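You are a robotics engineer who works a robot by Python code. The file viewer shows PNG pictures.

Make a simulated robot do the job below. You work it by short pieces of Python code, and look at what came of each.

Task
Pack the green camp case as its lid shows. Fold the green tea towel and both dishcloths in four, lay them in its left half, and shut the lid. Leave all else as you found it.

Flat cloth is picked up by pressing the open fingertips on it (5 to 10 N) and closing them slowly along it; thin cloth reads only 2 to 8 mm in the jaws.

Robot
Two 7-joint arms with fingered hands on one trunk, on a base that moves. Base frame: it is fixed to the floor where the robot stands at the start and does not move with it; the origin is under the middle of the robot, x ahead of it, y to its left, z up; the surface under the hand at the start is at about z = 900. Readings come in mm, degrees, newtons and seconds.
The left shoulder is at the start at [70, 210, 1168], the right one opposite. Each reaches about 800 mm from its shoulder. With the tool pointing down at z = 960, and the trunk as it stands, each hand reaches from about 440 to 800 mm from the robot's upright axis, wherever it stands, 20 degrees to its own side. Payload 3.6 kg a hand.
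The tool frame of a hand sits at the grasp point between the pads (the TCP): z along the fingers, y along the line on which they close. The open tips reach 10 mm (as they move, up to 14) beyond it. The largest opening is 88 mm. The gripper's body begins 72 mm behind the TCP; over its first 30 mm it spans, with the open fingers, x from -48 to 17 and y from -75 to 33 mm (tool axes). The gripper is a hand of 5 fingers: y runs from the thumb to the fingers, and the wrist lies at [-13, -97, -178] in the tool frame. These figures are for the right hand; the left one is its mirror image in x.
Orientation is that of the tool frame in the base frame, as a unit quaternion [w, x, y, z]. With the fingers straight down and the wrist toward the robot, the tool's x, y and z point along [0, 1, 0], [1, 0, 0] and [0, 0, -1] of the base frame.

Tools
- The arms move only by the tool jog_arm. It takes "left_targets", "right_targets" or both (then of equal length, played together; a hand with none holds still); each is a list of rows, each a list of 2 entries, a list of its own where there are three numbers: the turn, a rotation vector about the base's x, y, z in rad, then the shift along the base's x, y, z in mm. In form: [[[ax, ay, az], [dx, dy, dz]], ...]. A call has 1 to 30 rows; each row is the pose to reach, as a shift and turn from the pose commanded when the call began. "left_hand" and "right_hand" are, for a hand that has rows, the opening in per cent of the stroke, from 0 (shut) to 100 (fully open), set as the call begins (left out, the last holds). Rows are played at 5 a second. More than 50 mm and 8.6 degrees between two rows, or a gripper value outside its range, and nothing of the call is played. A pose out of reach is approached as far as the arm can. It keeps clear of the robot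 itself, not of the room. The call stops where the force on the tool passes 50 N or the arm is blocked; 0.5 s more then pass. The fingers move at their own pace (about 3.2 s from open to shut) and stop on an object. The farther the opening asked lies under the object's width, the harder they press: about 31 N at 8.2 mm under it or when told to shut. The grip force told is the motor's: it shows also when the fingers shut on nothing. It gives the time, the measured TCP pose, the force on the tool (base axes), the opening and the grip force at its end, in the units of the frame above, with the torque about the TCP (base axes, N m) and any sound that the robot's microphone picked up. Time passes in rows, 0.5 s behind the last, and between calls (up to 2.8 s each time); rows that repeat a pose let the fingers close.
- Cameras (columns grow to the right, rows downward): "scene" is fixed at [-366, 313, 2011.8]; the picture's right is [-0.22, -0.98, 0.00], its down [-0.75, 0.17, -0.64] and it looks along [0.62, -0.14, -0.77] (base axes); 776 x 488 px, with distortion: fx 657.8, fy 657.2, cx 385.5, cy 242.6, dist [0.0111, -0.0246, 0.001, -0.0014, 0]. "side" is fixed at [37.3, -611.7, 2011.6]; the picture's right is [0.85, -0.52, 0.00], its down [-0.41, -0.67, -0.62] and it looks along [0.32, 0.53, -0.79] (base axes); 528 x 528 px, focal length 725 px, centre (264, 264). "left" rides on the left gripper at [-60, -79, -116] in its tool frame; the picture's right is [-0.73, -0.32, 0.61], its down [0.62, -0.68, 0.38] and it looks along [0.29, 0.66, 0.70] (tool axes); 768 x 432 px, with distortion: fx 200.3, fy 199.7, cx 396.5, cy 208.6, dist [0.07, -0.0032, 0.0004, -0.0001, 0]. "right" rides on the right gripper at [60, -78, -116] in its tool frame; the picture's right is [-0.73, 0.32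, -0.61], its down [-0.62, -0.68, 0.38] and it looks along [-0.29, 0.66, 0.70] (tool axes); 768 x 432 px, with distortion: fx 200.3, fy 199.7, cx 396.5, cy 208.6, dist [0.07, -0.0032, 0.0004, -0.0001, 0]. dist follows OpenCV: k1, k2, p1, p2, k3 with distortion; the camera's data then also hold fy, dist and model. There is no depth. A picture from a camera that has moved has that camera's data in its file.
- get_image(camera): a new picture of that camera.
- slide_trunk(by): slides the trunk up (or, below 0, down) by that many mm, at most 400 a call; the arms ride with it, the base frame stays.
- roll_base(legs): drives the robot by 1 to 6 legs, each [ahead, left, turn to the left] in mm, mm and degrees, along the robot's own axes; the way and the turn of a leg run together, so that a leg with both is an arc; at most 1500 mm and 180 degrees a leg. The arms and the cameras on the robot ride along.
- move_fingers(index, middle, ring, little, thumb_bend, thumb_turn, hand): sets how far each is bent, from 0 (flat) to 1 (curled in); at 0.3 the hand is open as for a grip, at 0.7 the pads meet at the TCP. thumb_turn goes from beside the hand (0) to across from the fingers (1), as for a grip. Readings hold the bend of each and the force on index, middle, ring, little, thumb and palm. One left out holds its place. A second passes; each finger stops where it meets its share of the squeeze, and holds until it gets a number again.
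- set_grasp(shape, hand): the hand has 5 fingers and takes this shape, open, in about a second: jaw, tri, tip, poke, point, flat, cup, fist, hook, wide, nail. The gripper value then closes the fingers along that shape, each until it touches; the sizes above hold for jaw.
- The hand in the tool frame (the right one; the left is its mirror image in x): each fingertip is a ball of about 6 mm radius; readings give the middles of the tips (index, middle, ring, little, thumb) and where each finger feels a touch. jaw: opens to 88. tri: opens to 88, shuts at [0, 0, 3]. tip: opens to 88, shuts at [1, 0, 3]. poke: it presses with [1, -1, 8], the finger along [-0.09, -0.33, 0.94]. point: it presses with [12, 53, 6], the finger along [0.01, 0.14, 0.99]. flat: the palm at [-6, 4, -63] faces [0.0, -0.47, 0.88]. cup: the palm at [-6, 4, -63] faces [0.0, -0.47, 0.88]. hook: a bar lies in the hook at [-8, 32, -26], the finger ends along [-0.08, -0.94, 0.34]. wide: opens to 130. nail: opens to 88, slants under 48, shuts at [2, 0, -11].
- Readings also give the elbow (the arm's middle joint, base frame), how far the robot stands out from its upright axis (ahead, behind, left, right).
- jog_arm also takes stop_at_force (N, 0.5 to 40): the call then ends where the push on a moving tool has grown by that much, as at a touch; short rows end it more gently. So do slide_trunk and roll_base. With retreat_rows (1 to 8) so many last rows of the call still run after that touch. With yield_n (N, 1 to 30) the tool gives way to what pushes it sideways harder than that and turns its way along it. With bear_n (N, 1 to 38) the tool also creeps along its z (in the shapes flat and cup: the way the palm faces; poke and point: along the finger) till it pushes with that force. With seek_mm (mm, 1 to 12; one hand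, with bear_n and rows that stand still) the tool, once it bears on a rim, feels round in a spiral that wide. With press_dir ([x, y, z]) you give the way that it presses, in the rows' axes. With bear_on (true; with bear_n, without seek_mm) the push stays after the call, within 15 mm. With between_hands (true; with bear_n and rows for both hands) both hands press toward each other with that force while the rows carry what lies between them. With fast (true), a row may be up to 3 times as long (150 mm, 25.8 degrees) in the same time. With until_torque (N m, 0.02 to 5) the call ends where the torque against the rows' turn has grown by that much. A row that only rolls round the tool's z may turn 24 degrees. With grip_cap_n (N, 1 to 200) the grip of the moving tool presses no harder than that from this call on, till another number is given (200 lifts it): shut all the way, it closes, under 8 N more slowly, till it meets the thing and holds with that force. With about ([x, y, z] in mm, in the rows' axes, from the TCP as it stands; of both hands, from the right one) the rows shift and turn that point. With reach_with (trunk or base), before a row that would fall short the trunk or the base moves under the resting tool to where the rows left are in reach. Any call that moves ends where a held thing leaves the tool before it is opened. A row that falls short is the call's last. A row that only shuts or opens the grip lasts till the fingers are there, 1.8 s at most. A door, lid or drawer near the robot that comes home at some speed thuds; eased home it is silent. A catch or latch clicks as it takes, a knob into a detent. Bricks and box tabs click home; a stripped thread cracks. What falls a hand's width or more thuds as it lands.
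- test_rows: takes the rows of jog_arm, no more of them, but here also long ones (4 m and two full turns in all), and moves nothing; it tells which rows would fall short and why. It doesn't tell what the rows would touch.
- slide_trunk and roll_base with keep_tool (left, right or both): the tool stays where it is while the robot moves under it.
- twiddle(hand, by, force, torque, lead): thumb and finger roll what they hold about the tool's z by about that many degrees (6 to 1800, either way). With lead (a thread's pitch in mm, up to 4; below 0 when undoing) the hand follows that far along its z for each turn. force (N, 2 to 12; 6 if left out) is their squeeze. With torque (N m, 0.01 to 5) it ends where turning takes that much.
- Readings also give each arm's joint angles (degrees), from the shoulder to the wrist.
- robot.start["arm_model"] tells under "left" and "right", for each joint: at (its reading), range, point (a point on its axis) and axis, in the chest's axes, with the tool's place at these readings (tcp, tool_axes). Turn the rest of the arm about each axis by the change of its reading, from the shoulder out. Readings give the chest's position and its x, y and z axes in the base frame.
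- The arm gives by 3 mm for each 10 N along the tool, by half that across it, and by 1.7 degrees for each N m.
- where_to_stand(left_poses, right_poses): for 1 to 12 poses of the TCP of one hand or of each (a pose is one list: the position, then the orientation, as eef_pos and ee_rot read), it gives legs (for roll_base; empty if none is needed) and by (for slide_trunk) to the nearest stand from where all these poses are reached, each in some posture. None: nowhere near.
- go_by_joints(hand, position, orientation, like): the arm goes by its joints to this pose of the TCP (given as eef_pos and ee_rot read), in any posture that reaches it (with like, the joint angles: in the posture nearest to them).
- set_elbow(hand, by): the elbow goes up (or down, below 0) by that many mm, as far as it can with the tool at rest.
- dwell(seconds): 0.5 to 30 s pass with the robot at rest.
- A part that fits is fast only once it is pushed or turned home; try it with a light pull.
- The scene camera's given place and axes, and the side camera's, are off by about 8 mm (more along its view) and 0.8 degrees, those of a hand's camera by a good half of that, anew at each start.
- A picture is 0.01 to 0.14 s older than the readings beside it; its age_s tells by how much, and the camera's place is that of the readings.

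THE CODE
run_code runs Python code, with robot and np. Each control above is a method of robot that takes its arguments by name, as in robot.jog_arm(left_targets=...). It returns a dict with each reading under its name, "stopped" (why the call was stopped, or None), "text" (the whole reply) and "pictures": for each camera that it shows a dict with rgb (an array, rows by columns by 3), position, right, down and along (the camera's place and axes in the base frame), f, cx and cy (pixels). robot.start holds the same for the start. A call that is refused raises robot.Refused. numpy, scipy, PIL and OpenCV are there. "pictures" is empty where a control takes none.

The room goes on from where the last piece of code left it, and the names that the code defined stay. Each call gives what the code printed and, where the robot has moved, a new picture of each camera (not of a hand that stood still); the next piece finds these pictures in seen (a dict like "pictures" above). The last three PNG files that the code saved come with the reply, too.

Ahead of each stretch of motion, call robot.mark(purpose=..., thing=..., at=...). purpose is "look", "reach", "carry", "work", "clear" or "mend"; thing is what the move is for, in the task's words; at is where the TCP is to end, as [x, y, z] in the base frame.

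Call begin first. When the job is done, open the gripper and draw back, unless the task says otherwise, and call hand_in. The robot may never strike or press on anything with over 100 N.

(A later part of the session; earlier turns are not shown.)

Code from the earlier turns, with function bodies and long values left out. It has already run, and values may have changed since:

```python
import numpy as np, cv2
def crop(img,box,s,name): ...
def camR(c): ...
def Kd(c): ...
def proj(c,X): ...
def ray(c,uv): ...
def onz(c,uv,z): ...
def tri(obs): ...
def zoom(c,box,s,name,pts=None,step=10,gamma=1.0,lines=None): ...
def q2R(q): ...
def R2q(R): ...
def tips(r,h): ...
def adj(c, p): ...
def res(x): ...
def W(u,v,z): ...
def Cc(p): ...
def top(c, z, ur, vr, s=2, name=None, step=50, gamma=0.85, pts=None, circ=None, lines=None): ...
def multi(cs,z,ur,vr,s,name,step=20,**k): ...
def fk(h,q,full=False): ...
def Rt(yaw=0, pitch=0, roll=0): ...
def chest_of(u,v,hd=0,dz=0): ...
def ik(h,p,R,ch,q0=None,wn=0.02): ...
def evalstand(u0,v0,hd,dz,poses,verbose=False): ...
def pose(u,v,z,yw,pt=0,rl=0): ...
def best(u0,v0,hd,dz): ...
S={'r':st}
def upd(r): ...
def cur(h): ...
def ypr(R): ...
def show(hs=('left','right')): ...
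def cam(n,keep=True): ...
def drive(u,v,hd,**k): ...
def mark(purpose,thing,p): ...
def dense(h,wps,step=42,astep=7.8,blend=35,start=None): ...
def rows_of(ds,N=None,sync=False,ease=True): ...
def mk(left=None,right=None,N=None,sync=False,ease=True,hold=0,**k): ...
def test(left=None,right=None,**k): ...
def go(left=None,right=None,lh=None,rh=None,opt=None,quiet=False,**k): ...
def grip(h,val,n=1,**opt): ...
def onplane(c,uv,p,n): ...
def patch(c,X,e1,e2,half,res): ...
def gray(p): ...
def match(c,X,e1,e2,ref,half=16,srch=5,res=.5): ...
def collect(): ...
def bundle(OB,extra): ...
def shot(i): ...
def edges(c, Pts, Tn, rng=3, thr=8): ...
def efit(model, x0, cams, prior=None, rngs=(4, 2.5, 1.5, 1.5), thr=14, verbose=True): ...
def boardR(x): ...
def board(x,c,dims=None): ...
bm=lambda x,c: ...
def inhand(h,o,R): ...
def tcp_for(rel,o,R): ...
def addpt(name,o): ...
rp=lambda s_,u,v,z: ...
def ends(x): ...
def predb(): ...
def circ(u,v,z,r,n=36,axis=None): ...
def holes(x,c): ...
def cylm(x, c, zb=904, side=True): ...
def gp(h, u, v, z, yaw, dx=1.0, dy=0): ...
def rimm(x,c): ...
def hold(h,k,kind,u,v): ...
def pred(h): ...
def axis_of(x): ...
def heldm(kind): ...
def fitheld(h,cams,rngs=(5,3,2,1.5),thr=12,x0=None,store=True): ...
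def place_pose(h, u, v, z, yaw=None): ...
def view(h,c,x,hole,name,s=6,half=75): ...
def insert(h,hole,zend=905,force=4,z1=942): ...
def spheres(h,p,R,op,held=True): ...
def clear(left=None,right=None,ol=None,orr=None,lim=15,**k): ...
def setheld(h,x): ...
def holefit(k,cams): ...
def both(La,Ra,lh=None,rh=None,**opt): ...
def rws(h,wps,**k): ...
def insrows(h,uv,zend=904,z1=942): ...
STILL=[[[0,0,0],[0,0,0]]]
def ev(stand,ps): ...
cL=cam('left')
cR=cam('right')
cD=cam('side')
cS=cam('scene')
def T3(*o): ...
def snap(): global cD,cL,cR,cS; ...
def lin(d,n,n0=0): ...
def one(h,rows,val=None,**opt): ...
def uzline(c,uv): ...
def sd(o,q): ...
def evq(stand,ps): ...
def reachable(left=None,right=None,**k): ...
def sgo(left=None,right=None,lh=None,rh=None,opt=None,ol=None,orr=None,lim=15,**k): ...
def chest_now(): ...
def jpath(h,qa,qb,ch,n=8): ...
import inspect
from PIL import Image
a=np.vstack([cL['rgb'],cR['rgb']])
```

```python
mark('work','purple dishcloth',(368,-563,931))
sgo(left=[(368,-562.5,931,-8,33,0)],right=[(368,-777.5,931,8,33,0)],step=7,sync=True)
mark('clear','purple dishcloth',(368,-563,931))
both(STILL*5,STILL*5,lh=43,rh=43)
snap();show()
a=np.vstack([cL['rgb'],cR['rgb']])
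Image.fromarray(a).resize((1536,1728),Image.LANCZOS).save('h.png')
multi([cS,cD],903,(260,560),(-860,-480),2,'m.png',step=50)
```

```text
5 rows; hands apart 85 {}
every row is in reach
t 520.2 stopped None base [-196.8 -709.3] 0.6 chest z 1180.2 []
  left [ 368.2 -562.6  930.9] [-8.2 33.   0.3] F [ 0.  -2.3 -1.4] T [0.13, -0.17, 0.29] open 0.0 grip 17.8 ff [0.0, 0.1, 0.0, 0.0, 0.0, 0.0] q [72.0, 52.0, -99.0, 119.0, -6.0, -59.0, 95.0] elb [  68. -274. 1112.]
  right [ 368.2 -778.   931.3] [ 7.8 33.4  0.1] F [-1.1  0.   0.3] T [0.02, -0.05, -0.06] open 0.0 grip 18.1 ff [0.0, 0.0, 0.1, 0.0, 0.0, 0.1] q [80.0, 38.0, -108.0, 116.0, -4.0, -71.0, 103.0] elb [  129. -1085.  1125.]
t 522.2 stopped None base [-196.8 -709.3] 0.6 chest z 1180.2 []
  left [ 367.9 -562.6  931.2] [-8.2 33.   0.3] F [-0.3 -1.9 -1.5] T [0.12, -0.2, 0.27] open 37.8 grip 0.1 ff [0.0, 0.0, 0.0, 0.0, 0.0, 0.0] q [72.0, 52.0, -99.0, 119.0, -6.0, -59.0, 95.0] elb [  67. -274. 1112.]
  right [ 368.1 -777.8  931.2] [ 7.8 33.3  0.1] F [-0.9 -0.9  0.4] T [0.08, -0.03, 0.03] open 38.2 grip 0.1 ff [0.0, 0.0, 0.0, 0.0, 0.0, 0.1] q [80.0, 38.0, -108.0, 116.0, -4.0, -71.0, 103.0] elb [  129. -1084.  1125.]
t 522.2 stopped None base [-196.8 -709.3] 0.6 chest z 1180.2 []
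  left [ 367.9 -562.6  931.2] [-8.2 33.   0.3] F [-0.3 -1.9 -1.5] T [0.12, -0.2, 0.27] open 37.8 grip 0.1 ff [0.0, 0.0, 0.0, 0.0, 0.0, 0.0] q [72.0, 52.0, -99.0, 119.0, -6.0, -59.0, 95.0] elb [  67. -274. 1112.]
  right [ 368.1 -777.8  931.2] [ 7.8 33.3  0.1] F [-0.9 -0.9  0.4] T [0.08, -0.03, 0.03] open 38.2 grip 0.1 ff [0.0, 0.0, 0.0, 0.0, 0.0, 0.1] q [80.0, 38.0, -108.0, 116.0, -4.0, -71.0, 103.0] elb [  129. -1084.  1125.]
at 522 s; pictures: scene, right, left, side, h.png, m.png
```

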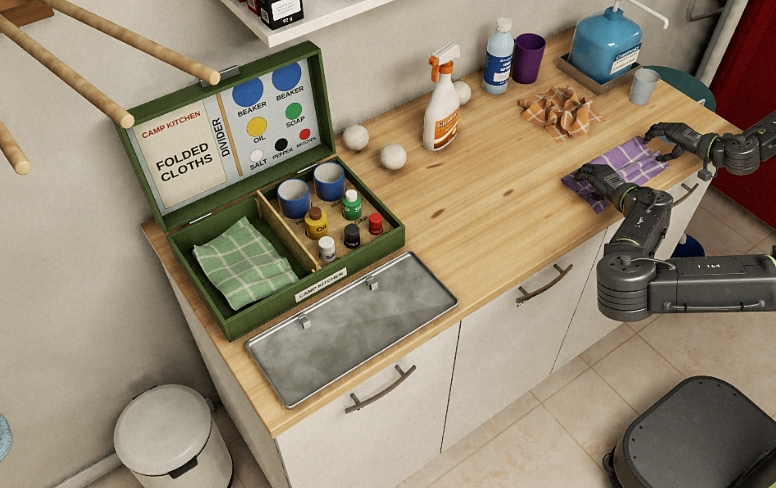

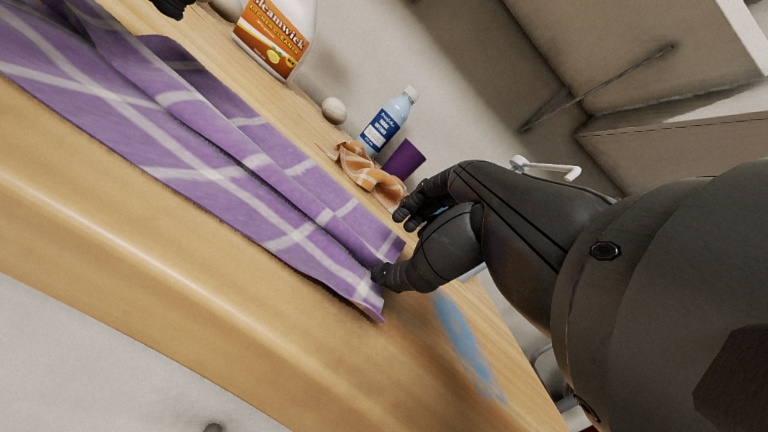

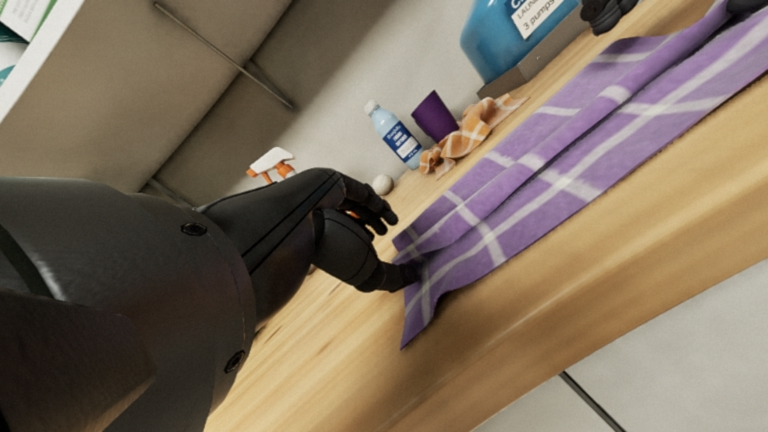

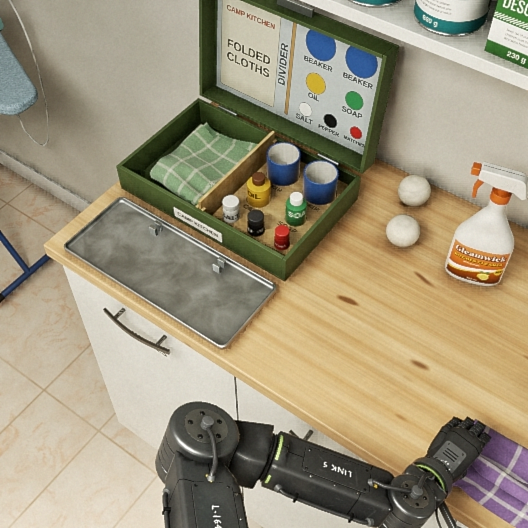

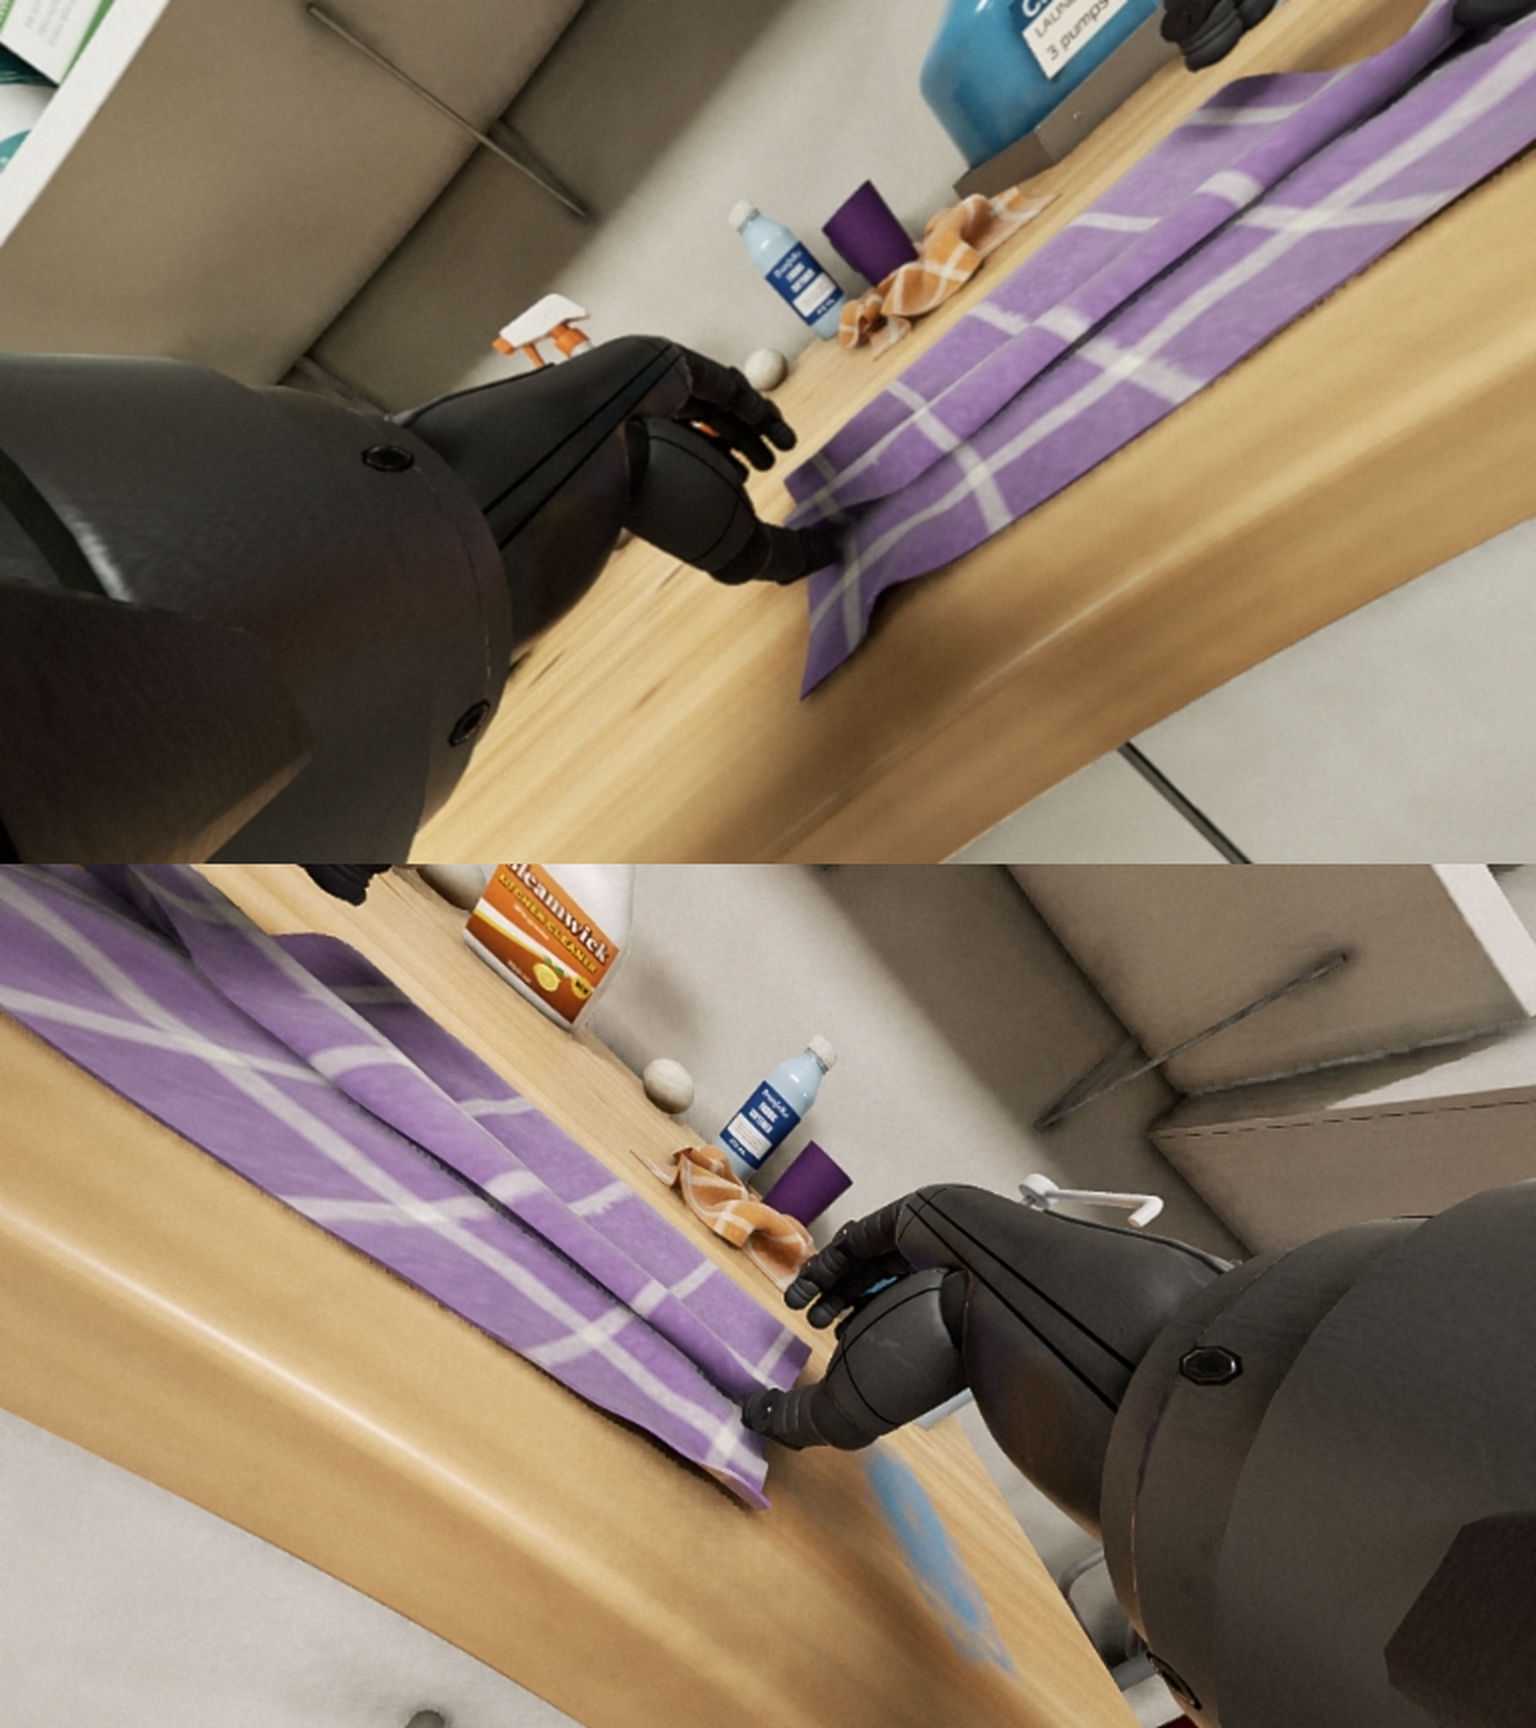

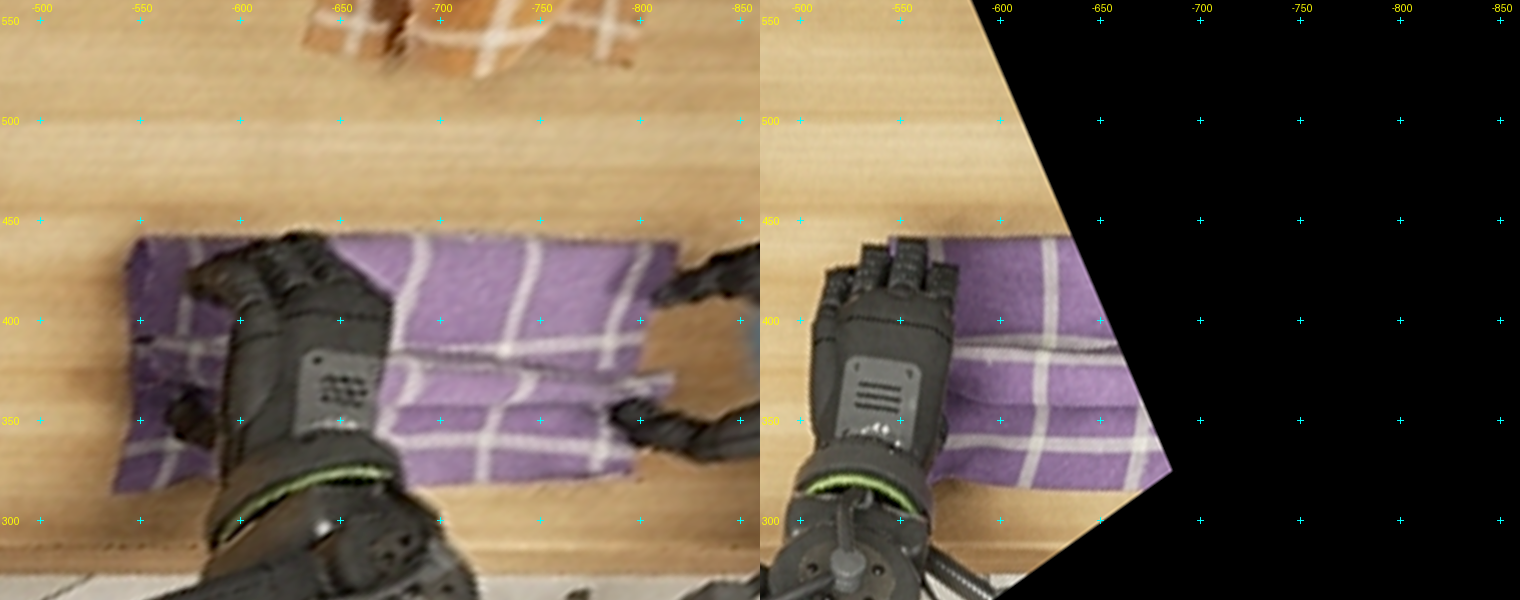

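```python
zoom(cL,(370,180,520,360),6,'z1.png',step=20,gamma=0.7)
zoom(cR,(280,170,440,340),6,'z2.png',step=20,gamma=0.7)
zoom(cS,(550,120,690,220),10,'z3.png',step=20,gamma=0.8)
print(Cc(tips(S['r'],'left')));print(Cc(tips(S['r'],'right')))
```

```text
[[ 389.8 -570.9  942.2]
 [ 390.9 -556.5  942.3]
 [ 391.4 -542.8  944.8]
 [ 389.6 -529.3  954. ]
 [ 348.5 -560.5  915.2]]
[[ 389.7 -768.8  942.8]
 [ 391.6 -784.   942.2]
 [ 392.  -797.6  944.2]
 [ 389.8 -810.3  954.1]
 [ 348.3 -780.   914.2]]
at 522 s; pictures: z1.png, z2.png, z3.png
```

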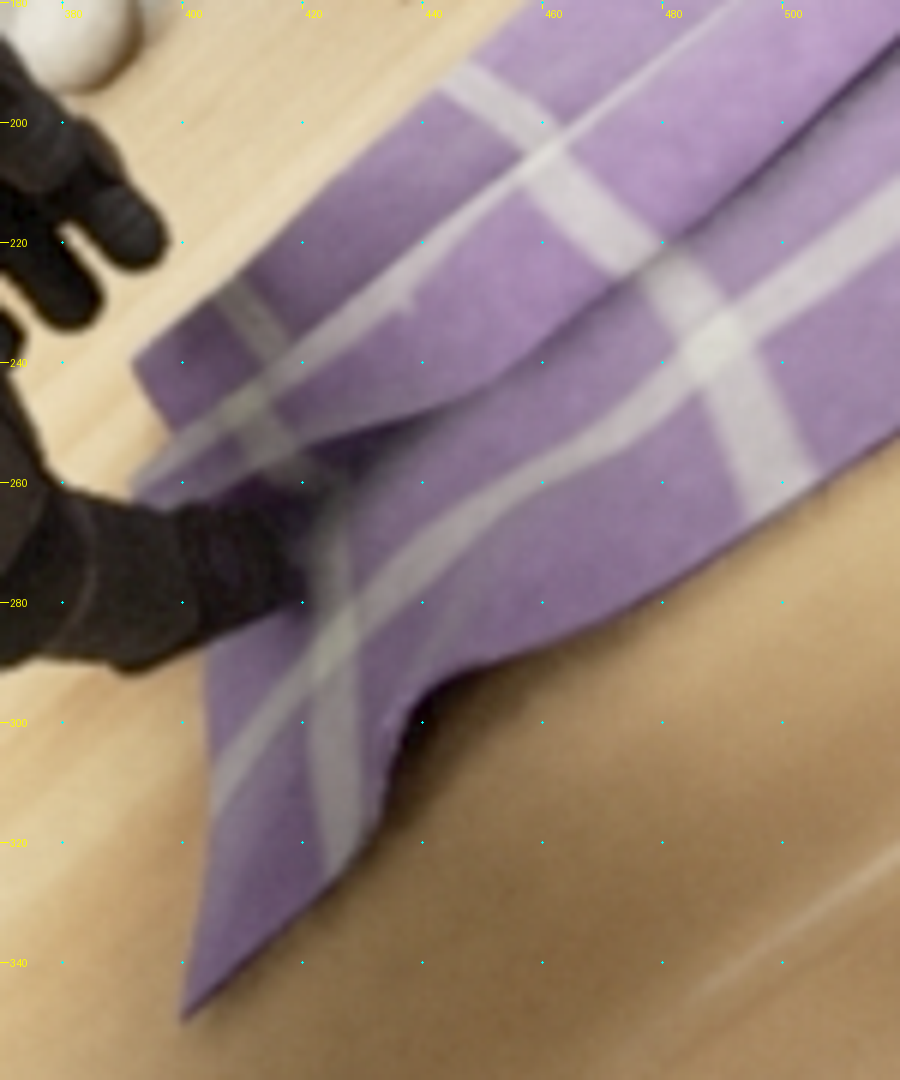

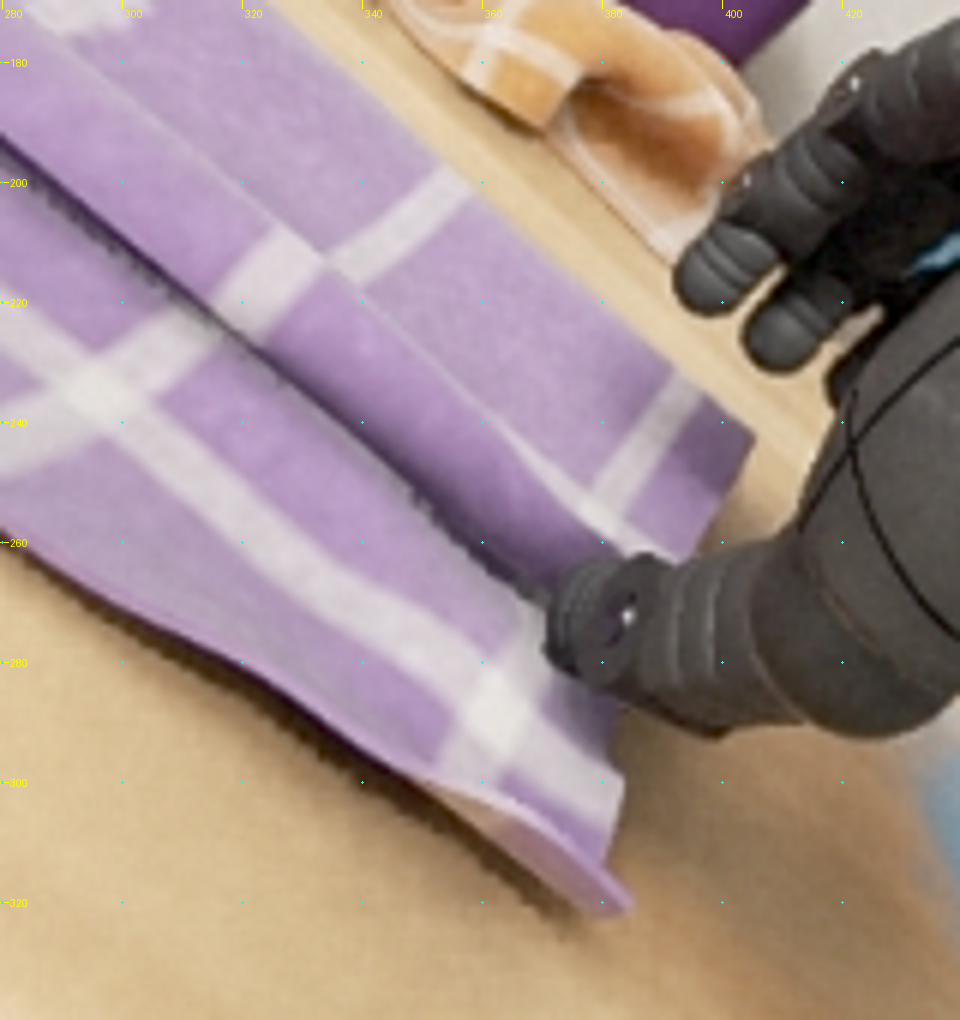

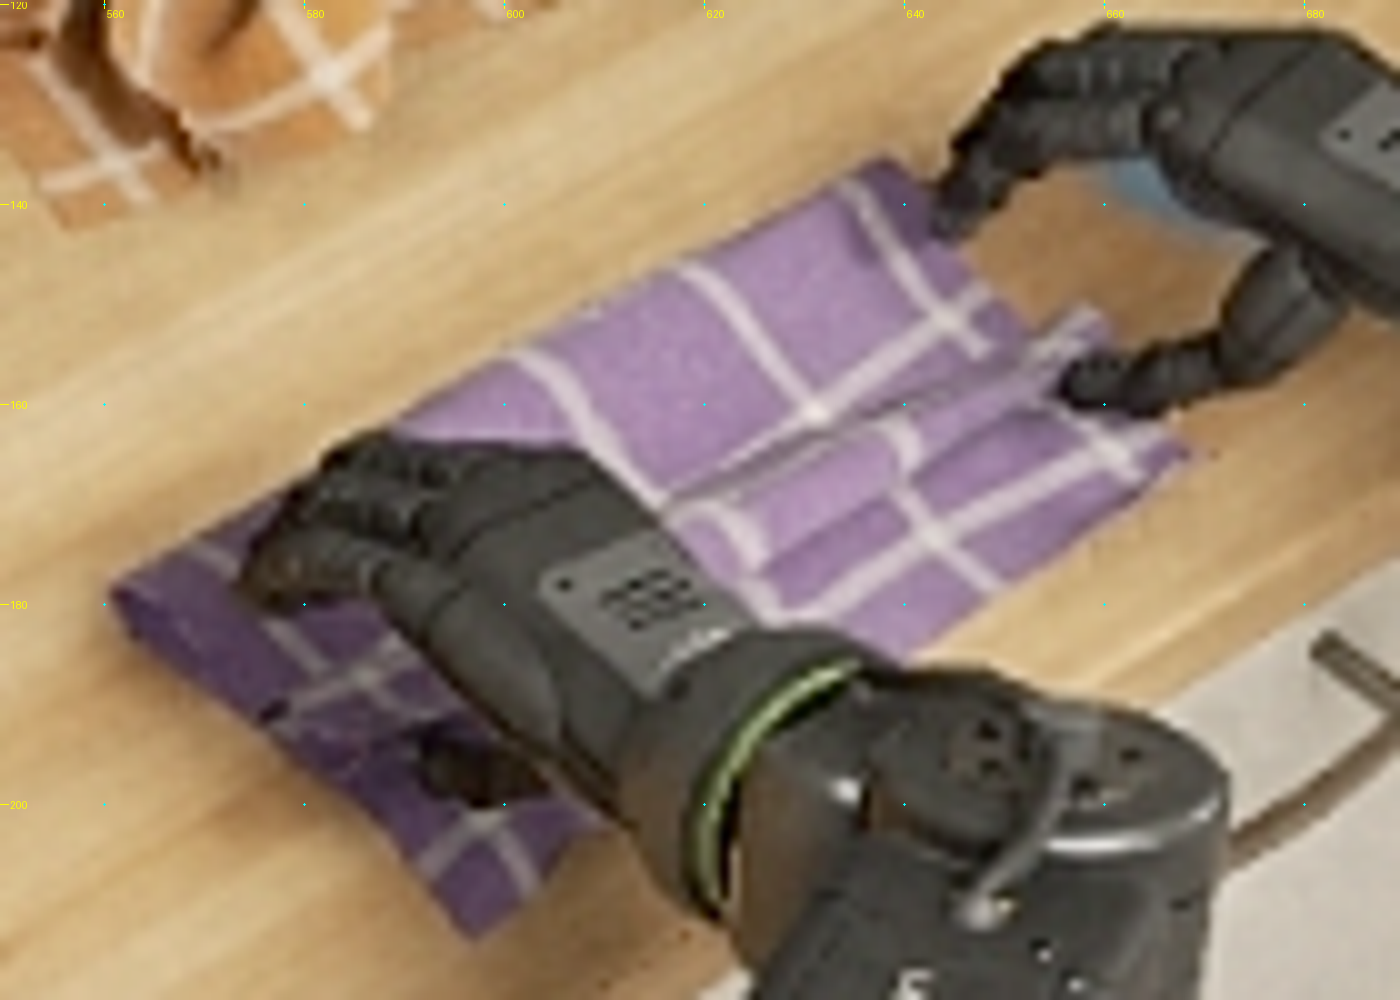

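```python
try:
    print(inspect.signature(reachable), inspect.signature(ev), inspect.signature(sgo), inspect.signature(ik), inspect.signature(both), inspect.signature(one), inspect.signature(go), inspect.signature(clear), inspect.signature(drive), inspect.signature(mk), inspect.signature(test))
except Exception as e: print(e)
for yw in (8,16,24):
    L=[(372,-575,932,-yw,10,0),(371,-585,918,-yw,-8,0),(353,-585,918.5,-yw,-8,0),(337,-585,928,-yw,-8,0),(315,-585,938,-yw,-3,0)]
    R=[(372,-765,932,yw,10,0),(371,-757,918,yw,-8,0),(353,-757,918.5,yw,-8,0),(337,-757,928,yw,-8,0),(315,-757,938,yw,-3,0)]
    print(yw,reachable(L,R,step=15,sync=True))
for st_ in [(-197,-709,0,11),(-250,-709,0,11),(-197,-709,0,80),(-250,-709,0,60)]:
    print(st_)
    ev(st_,[('left','a',371,-585,918,-12,-8,0),('left','b',337,-585,928,-12,-8,0),('right','a',371,-757,918,12,-8,0),('right','b',337,-757,928,12,-8,0),
      ('left','r0',380,-670,912,-90,1,0),('left','r1',378,-615,912,-45,1,0),('left','r2',370,-560,912,0,1,0),
      ('right','r0',380,-670,912,90,1,0),('right','r1',378,-615,912,45,1,0),('right','r2',370,-560,912,0,1,0),
      ('left','pre',215,-560,897,-12,88,0),('left','g',275,-560,915,-12,88,0),('left','end',470,-560,935,0,-10,0)])
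```

```text
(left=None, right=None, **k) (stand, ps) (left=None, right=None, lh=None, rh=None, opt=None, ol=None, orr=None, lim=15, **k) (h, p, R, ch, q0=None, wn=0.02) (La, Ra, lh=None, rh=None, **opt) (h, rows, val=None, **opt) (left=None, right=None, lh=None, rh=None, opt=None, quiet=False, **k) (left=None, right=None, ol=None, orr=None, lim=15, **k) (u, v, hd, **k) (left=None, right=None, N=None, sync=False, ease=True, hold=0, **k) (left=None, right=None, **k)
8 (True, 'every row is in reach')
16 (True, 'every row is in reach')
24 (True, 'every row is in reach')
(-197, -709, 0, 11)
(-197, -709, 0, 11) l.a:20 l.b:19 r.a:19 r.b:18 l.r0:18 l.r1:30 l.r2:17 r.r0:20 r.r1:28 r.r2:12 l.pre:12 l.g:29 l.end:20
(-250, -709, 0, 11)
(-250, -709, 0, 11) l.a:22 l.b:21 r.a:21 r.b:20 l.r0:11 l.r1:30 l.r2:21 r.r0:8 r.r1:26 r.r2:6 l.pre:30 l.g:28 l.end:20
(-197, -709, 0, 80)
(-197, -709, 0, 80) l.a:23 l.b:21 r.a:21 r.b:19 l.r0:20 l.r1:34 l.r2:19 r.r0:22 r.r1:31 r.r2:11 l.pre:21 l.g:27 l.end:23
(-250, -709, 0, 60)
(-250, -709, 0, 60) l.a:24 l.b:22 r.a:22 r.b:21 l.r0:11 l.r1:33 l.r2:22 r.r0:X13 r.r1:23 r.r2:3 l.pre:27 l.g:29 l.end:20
at 522 s; pictures: scene, side
```

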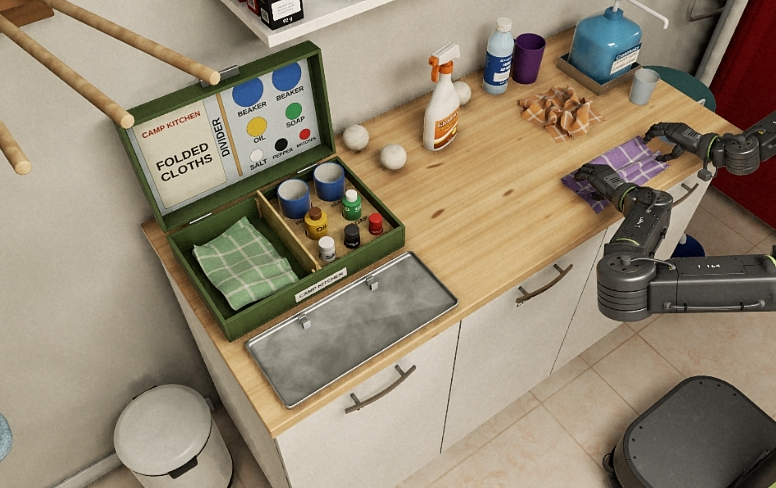

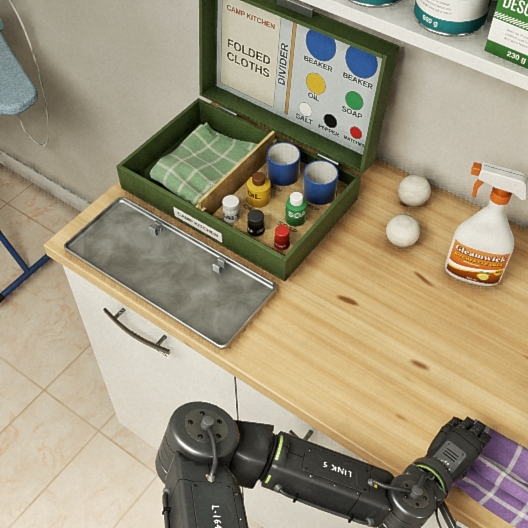

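```python
mark('work','purple dishcloth',(318,-585,938))
yw=8
L=[(372,-573,931,-yw,12,0),(371,-583,918.5,-yw,-8,0),(352,-583,918.5,-yw,-8,0,{'step':7}),(336,-583,926,-yw,-8,0,{'step':7}),(316,-583,936,-yw,-6,0,{'step':9})]
R=[(370,-767,931,yw,12,0),(367,-758,918.5,yw,-8,0),(348,-758,918.5,yw,-8,0,{'step':7}),(333,-758,926,yw,-8,0,{'step':7}),(314,-758,936,yw,-6,0,{'step':9})]
sgo(left=L,right=R,step=12,sync=True,blend=3)
snap()
a=np.vstack([cL['rgb'],cR['rgb']])
Image.fromarray(a).resize((1152,1296),Image.LANCZOS).save('h.png')
multi([cS,cD],903,(260,560),(-860,-480),2,'m.png',step=50)
multi([cL,cR],903,(260,560),(-860,-480),2,'m2.png',step=50)
```

```text
15 rows; hands apart 29 {}
every row is in reach
t 525.7 stopped None base [-196.8 -709.3] 0.6 chest z 1179.5 []
  left [ 315.9 -583.1  935.6] [-8. -6.  0.] F [ 0.4 -0.2  0.2] T [0.04, 0.06, 0.0] open 37.8 grip 0.1 ff [0.0, 0.0, 0.0, 0.1, 0.1, 0.0] q [92.0, 44.0, -103.0, 114.0, 57.0, -66.0, 70.0] elb [ 108. -304. 1181.]
  right [ 314.  -757.9  936.6] [ 8.1 -6.1  0.2] F [ 0.1 -0.5 -0.1] T [0.05, 0.02, 0.01] open 38.2 grip 0.0 ff [0.0, 0.0, 0.0, 0.0, 0.0, 0.0] q [94.0, 32.0, -105.0, 110.0, 58.0, -69.0, 80.0] elb [  152. -1054.  1192.]
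at 526 s; pictures: scene, right, left, side, h.png, m.png, m2.png
```

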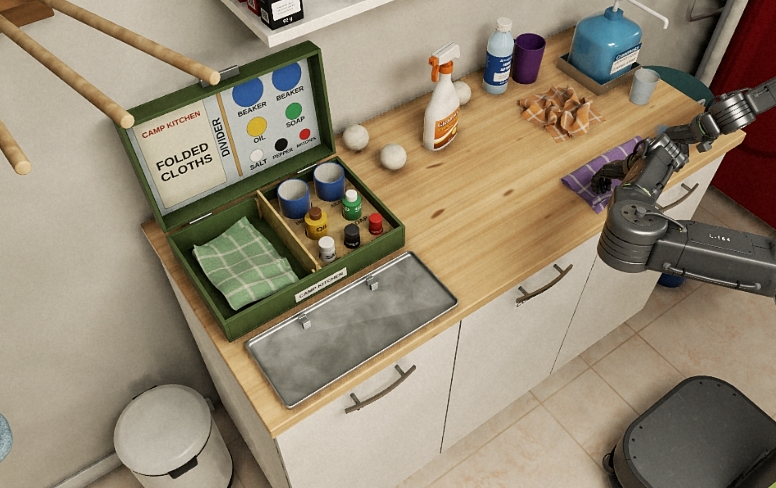

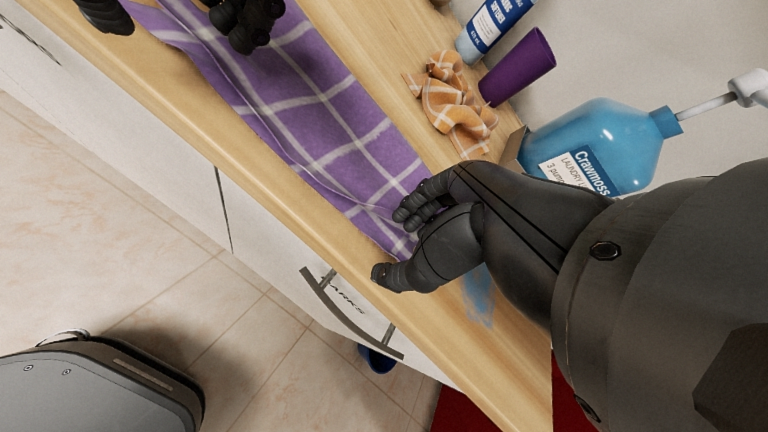

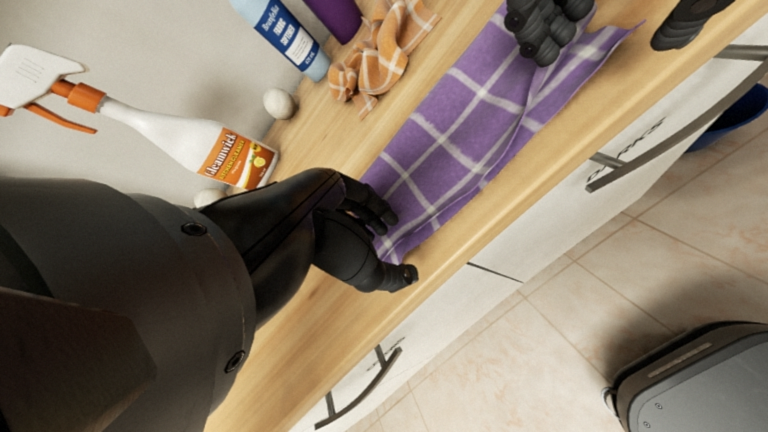

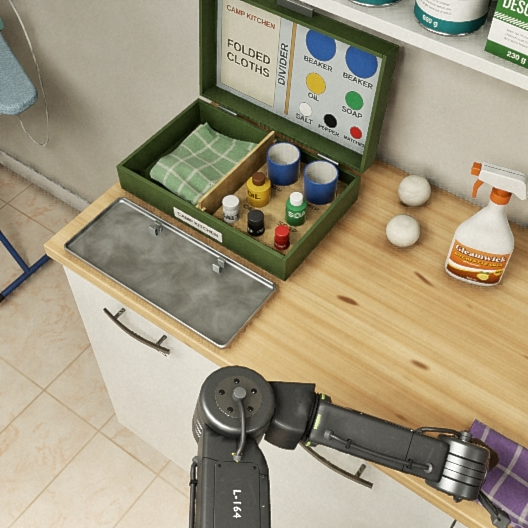

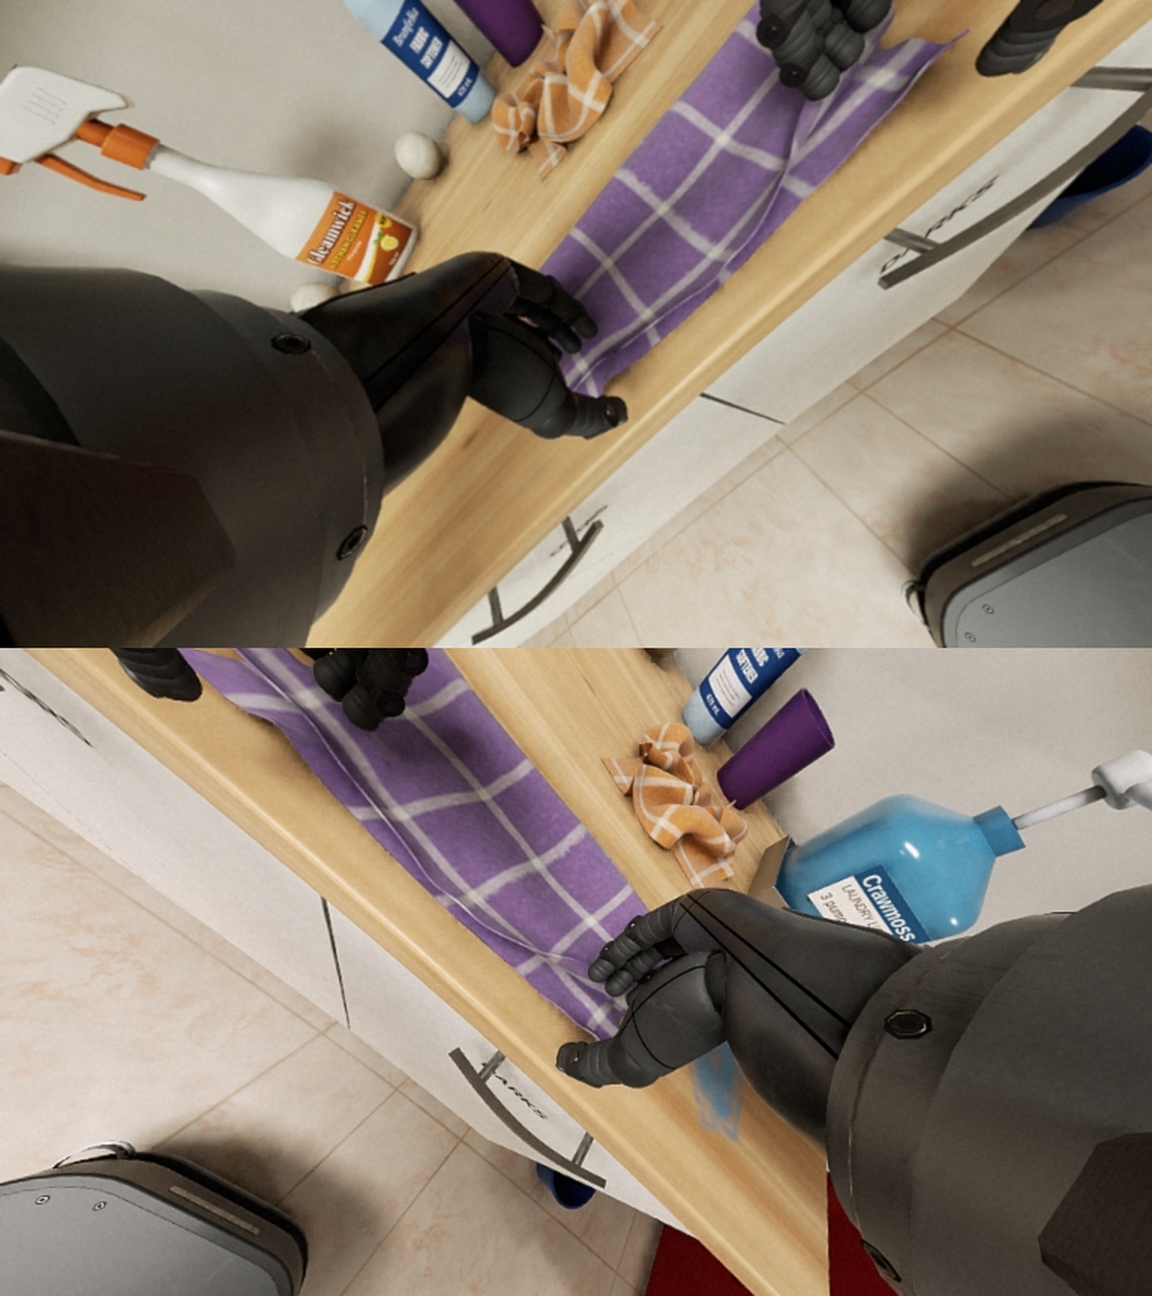

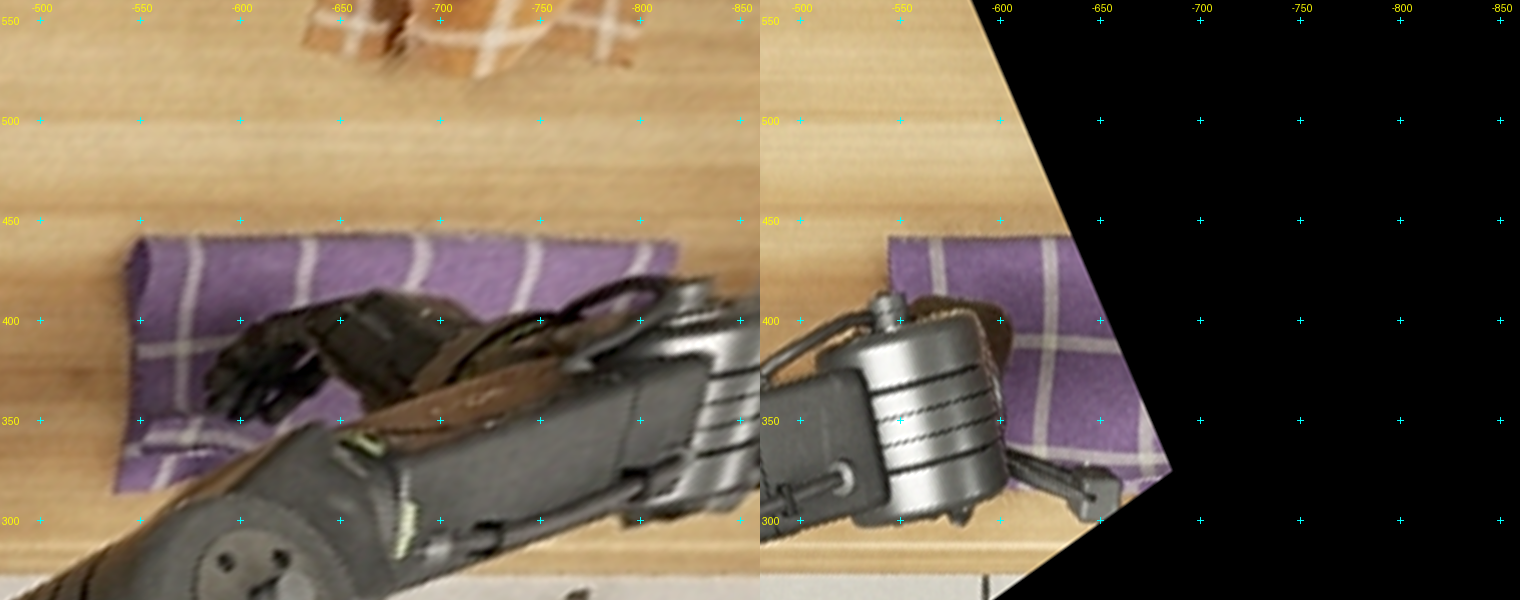

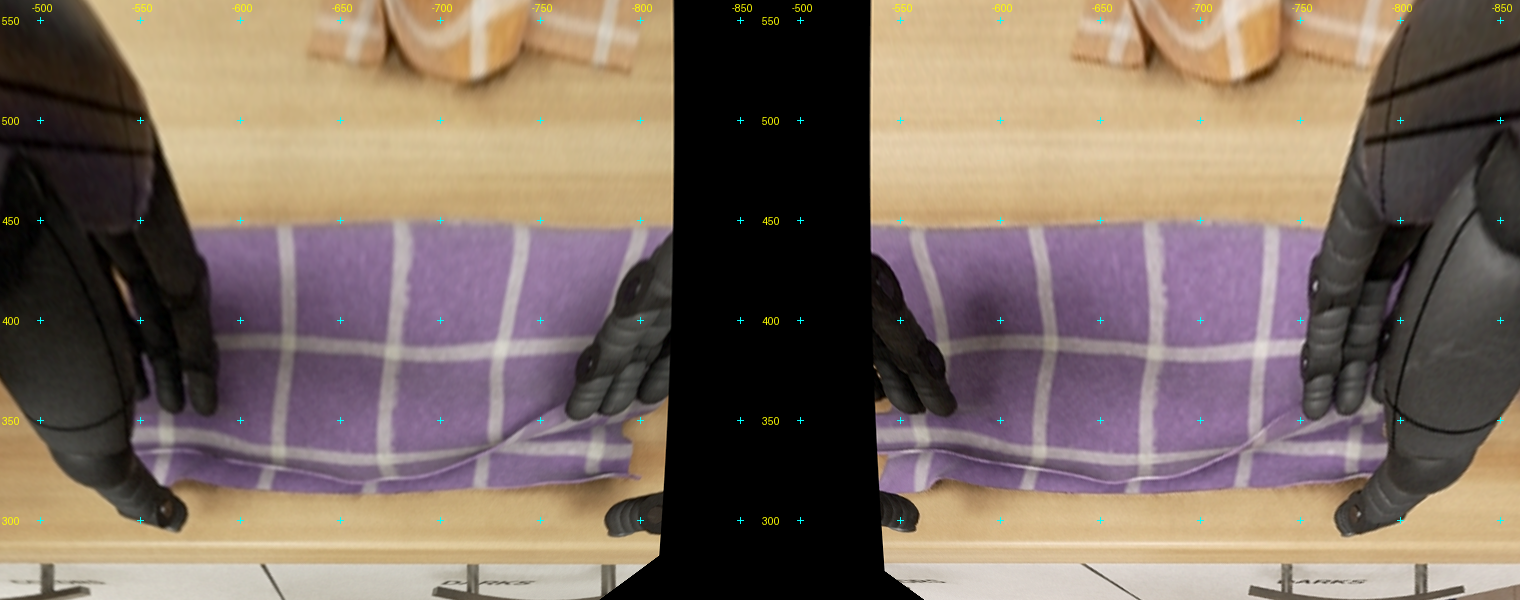

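```python
zoom(cL,(480,0,660,150),6,'z1.png',step=20,gamma=0.8)
zoom(cR,(300,150,450,290),6,'z2.png',step=20,gamma=0.7)
zoom(cR,(100,0,280,150),6,'z3.png',step=20,gamma=0.7)
print(Cc(tips(S['r'],'left')));print(Cc(tips(S['r'],'right')))
```

```text
[[ 339.7 -591.6  929.8]
 [ 340.9 -577.2  930.4]
 [ 343.3 -563.8  933.2]
 [ 348.  -551.2  942.6]
 [ 290.9 -580.2  935.4]]
[[ 337.7 -748.4  931.2]
 [ 339.4 -763.7  930.9]
 [ 341.4 -777.1  933.3]
 [ 346.4 -788.8  943.4]
 [ 288.  -761.   936.1]]
at 526 s; pictures: z1.png, z2.png, z3.png
```

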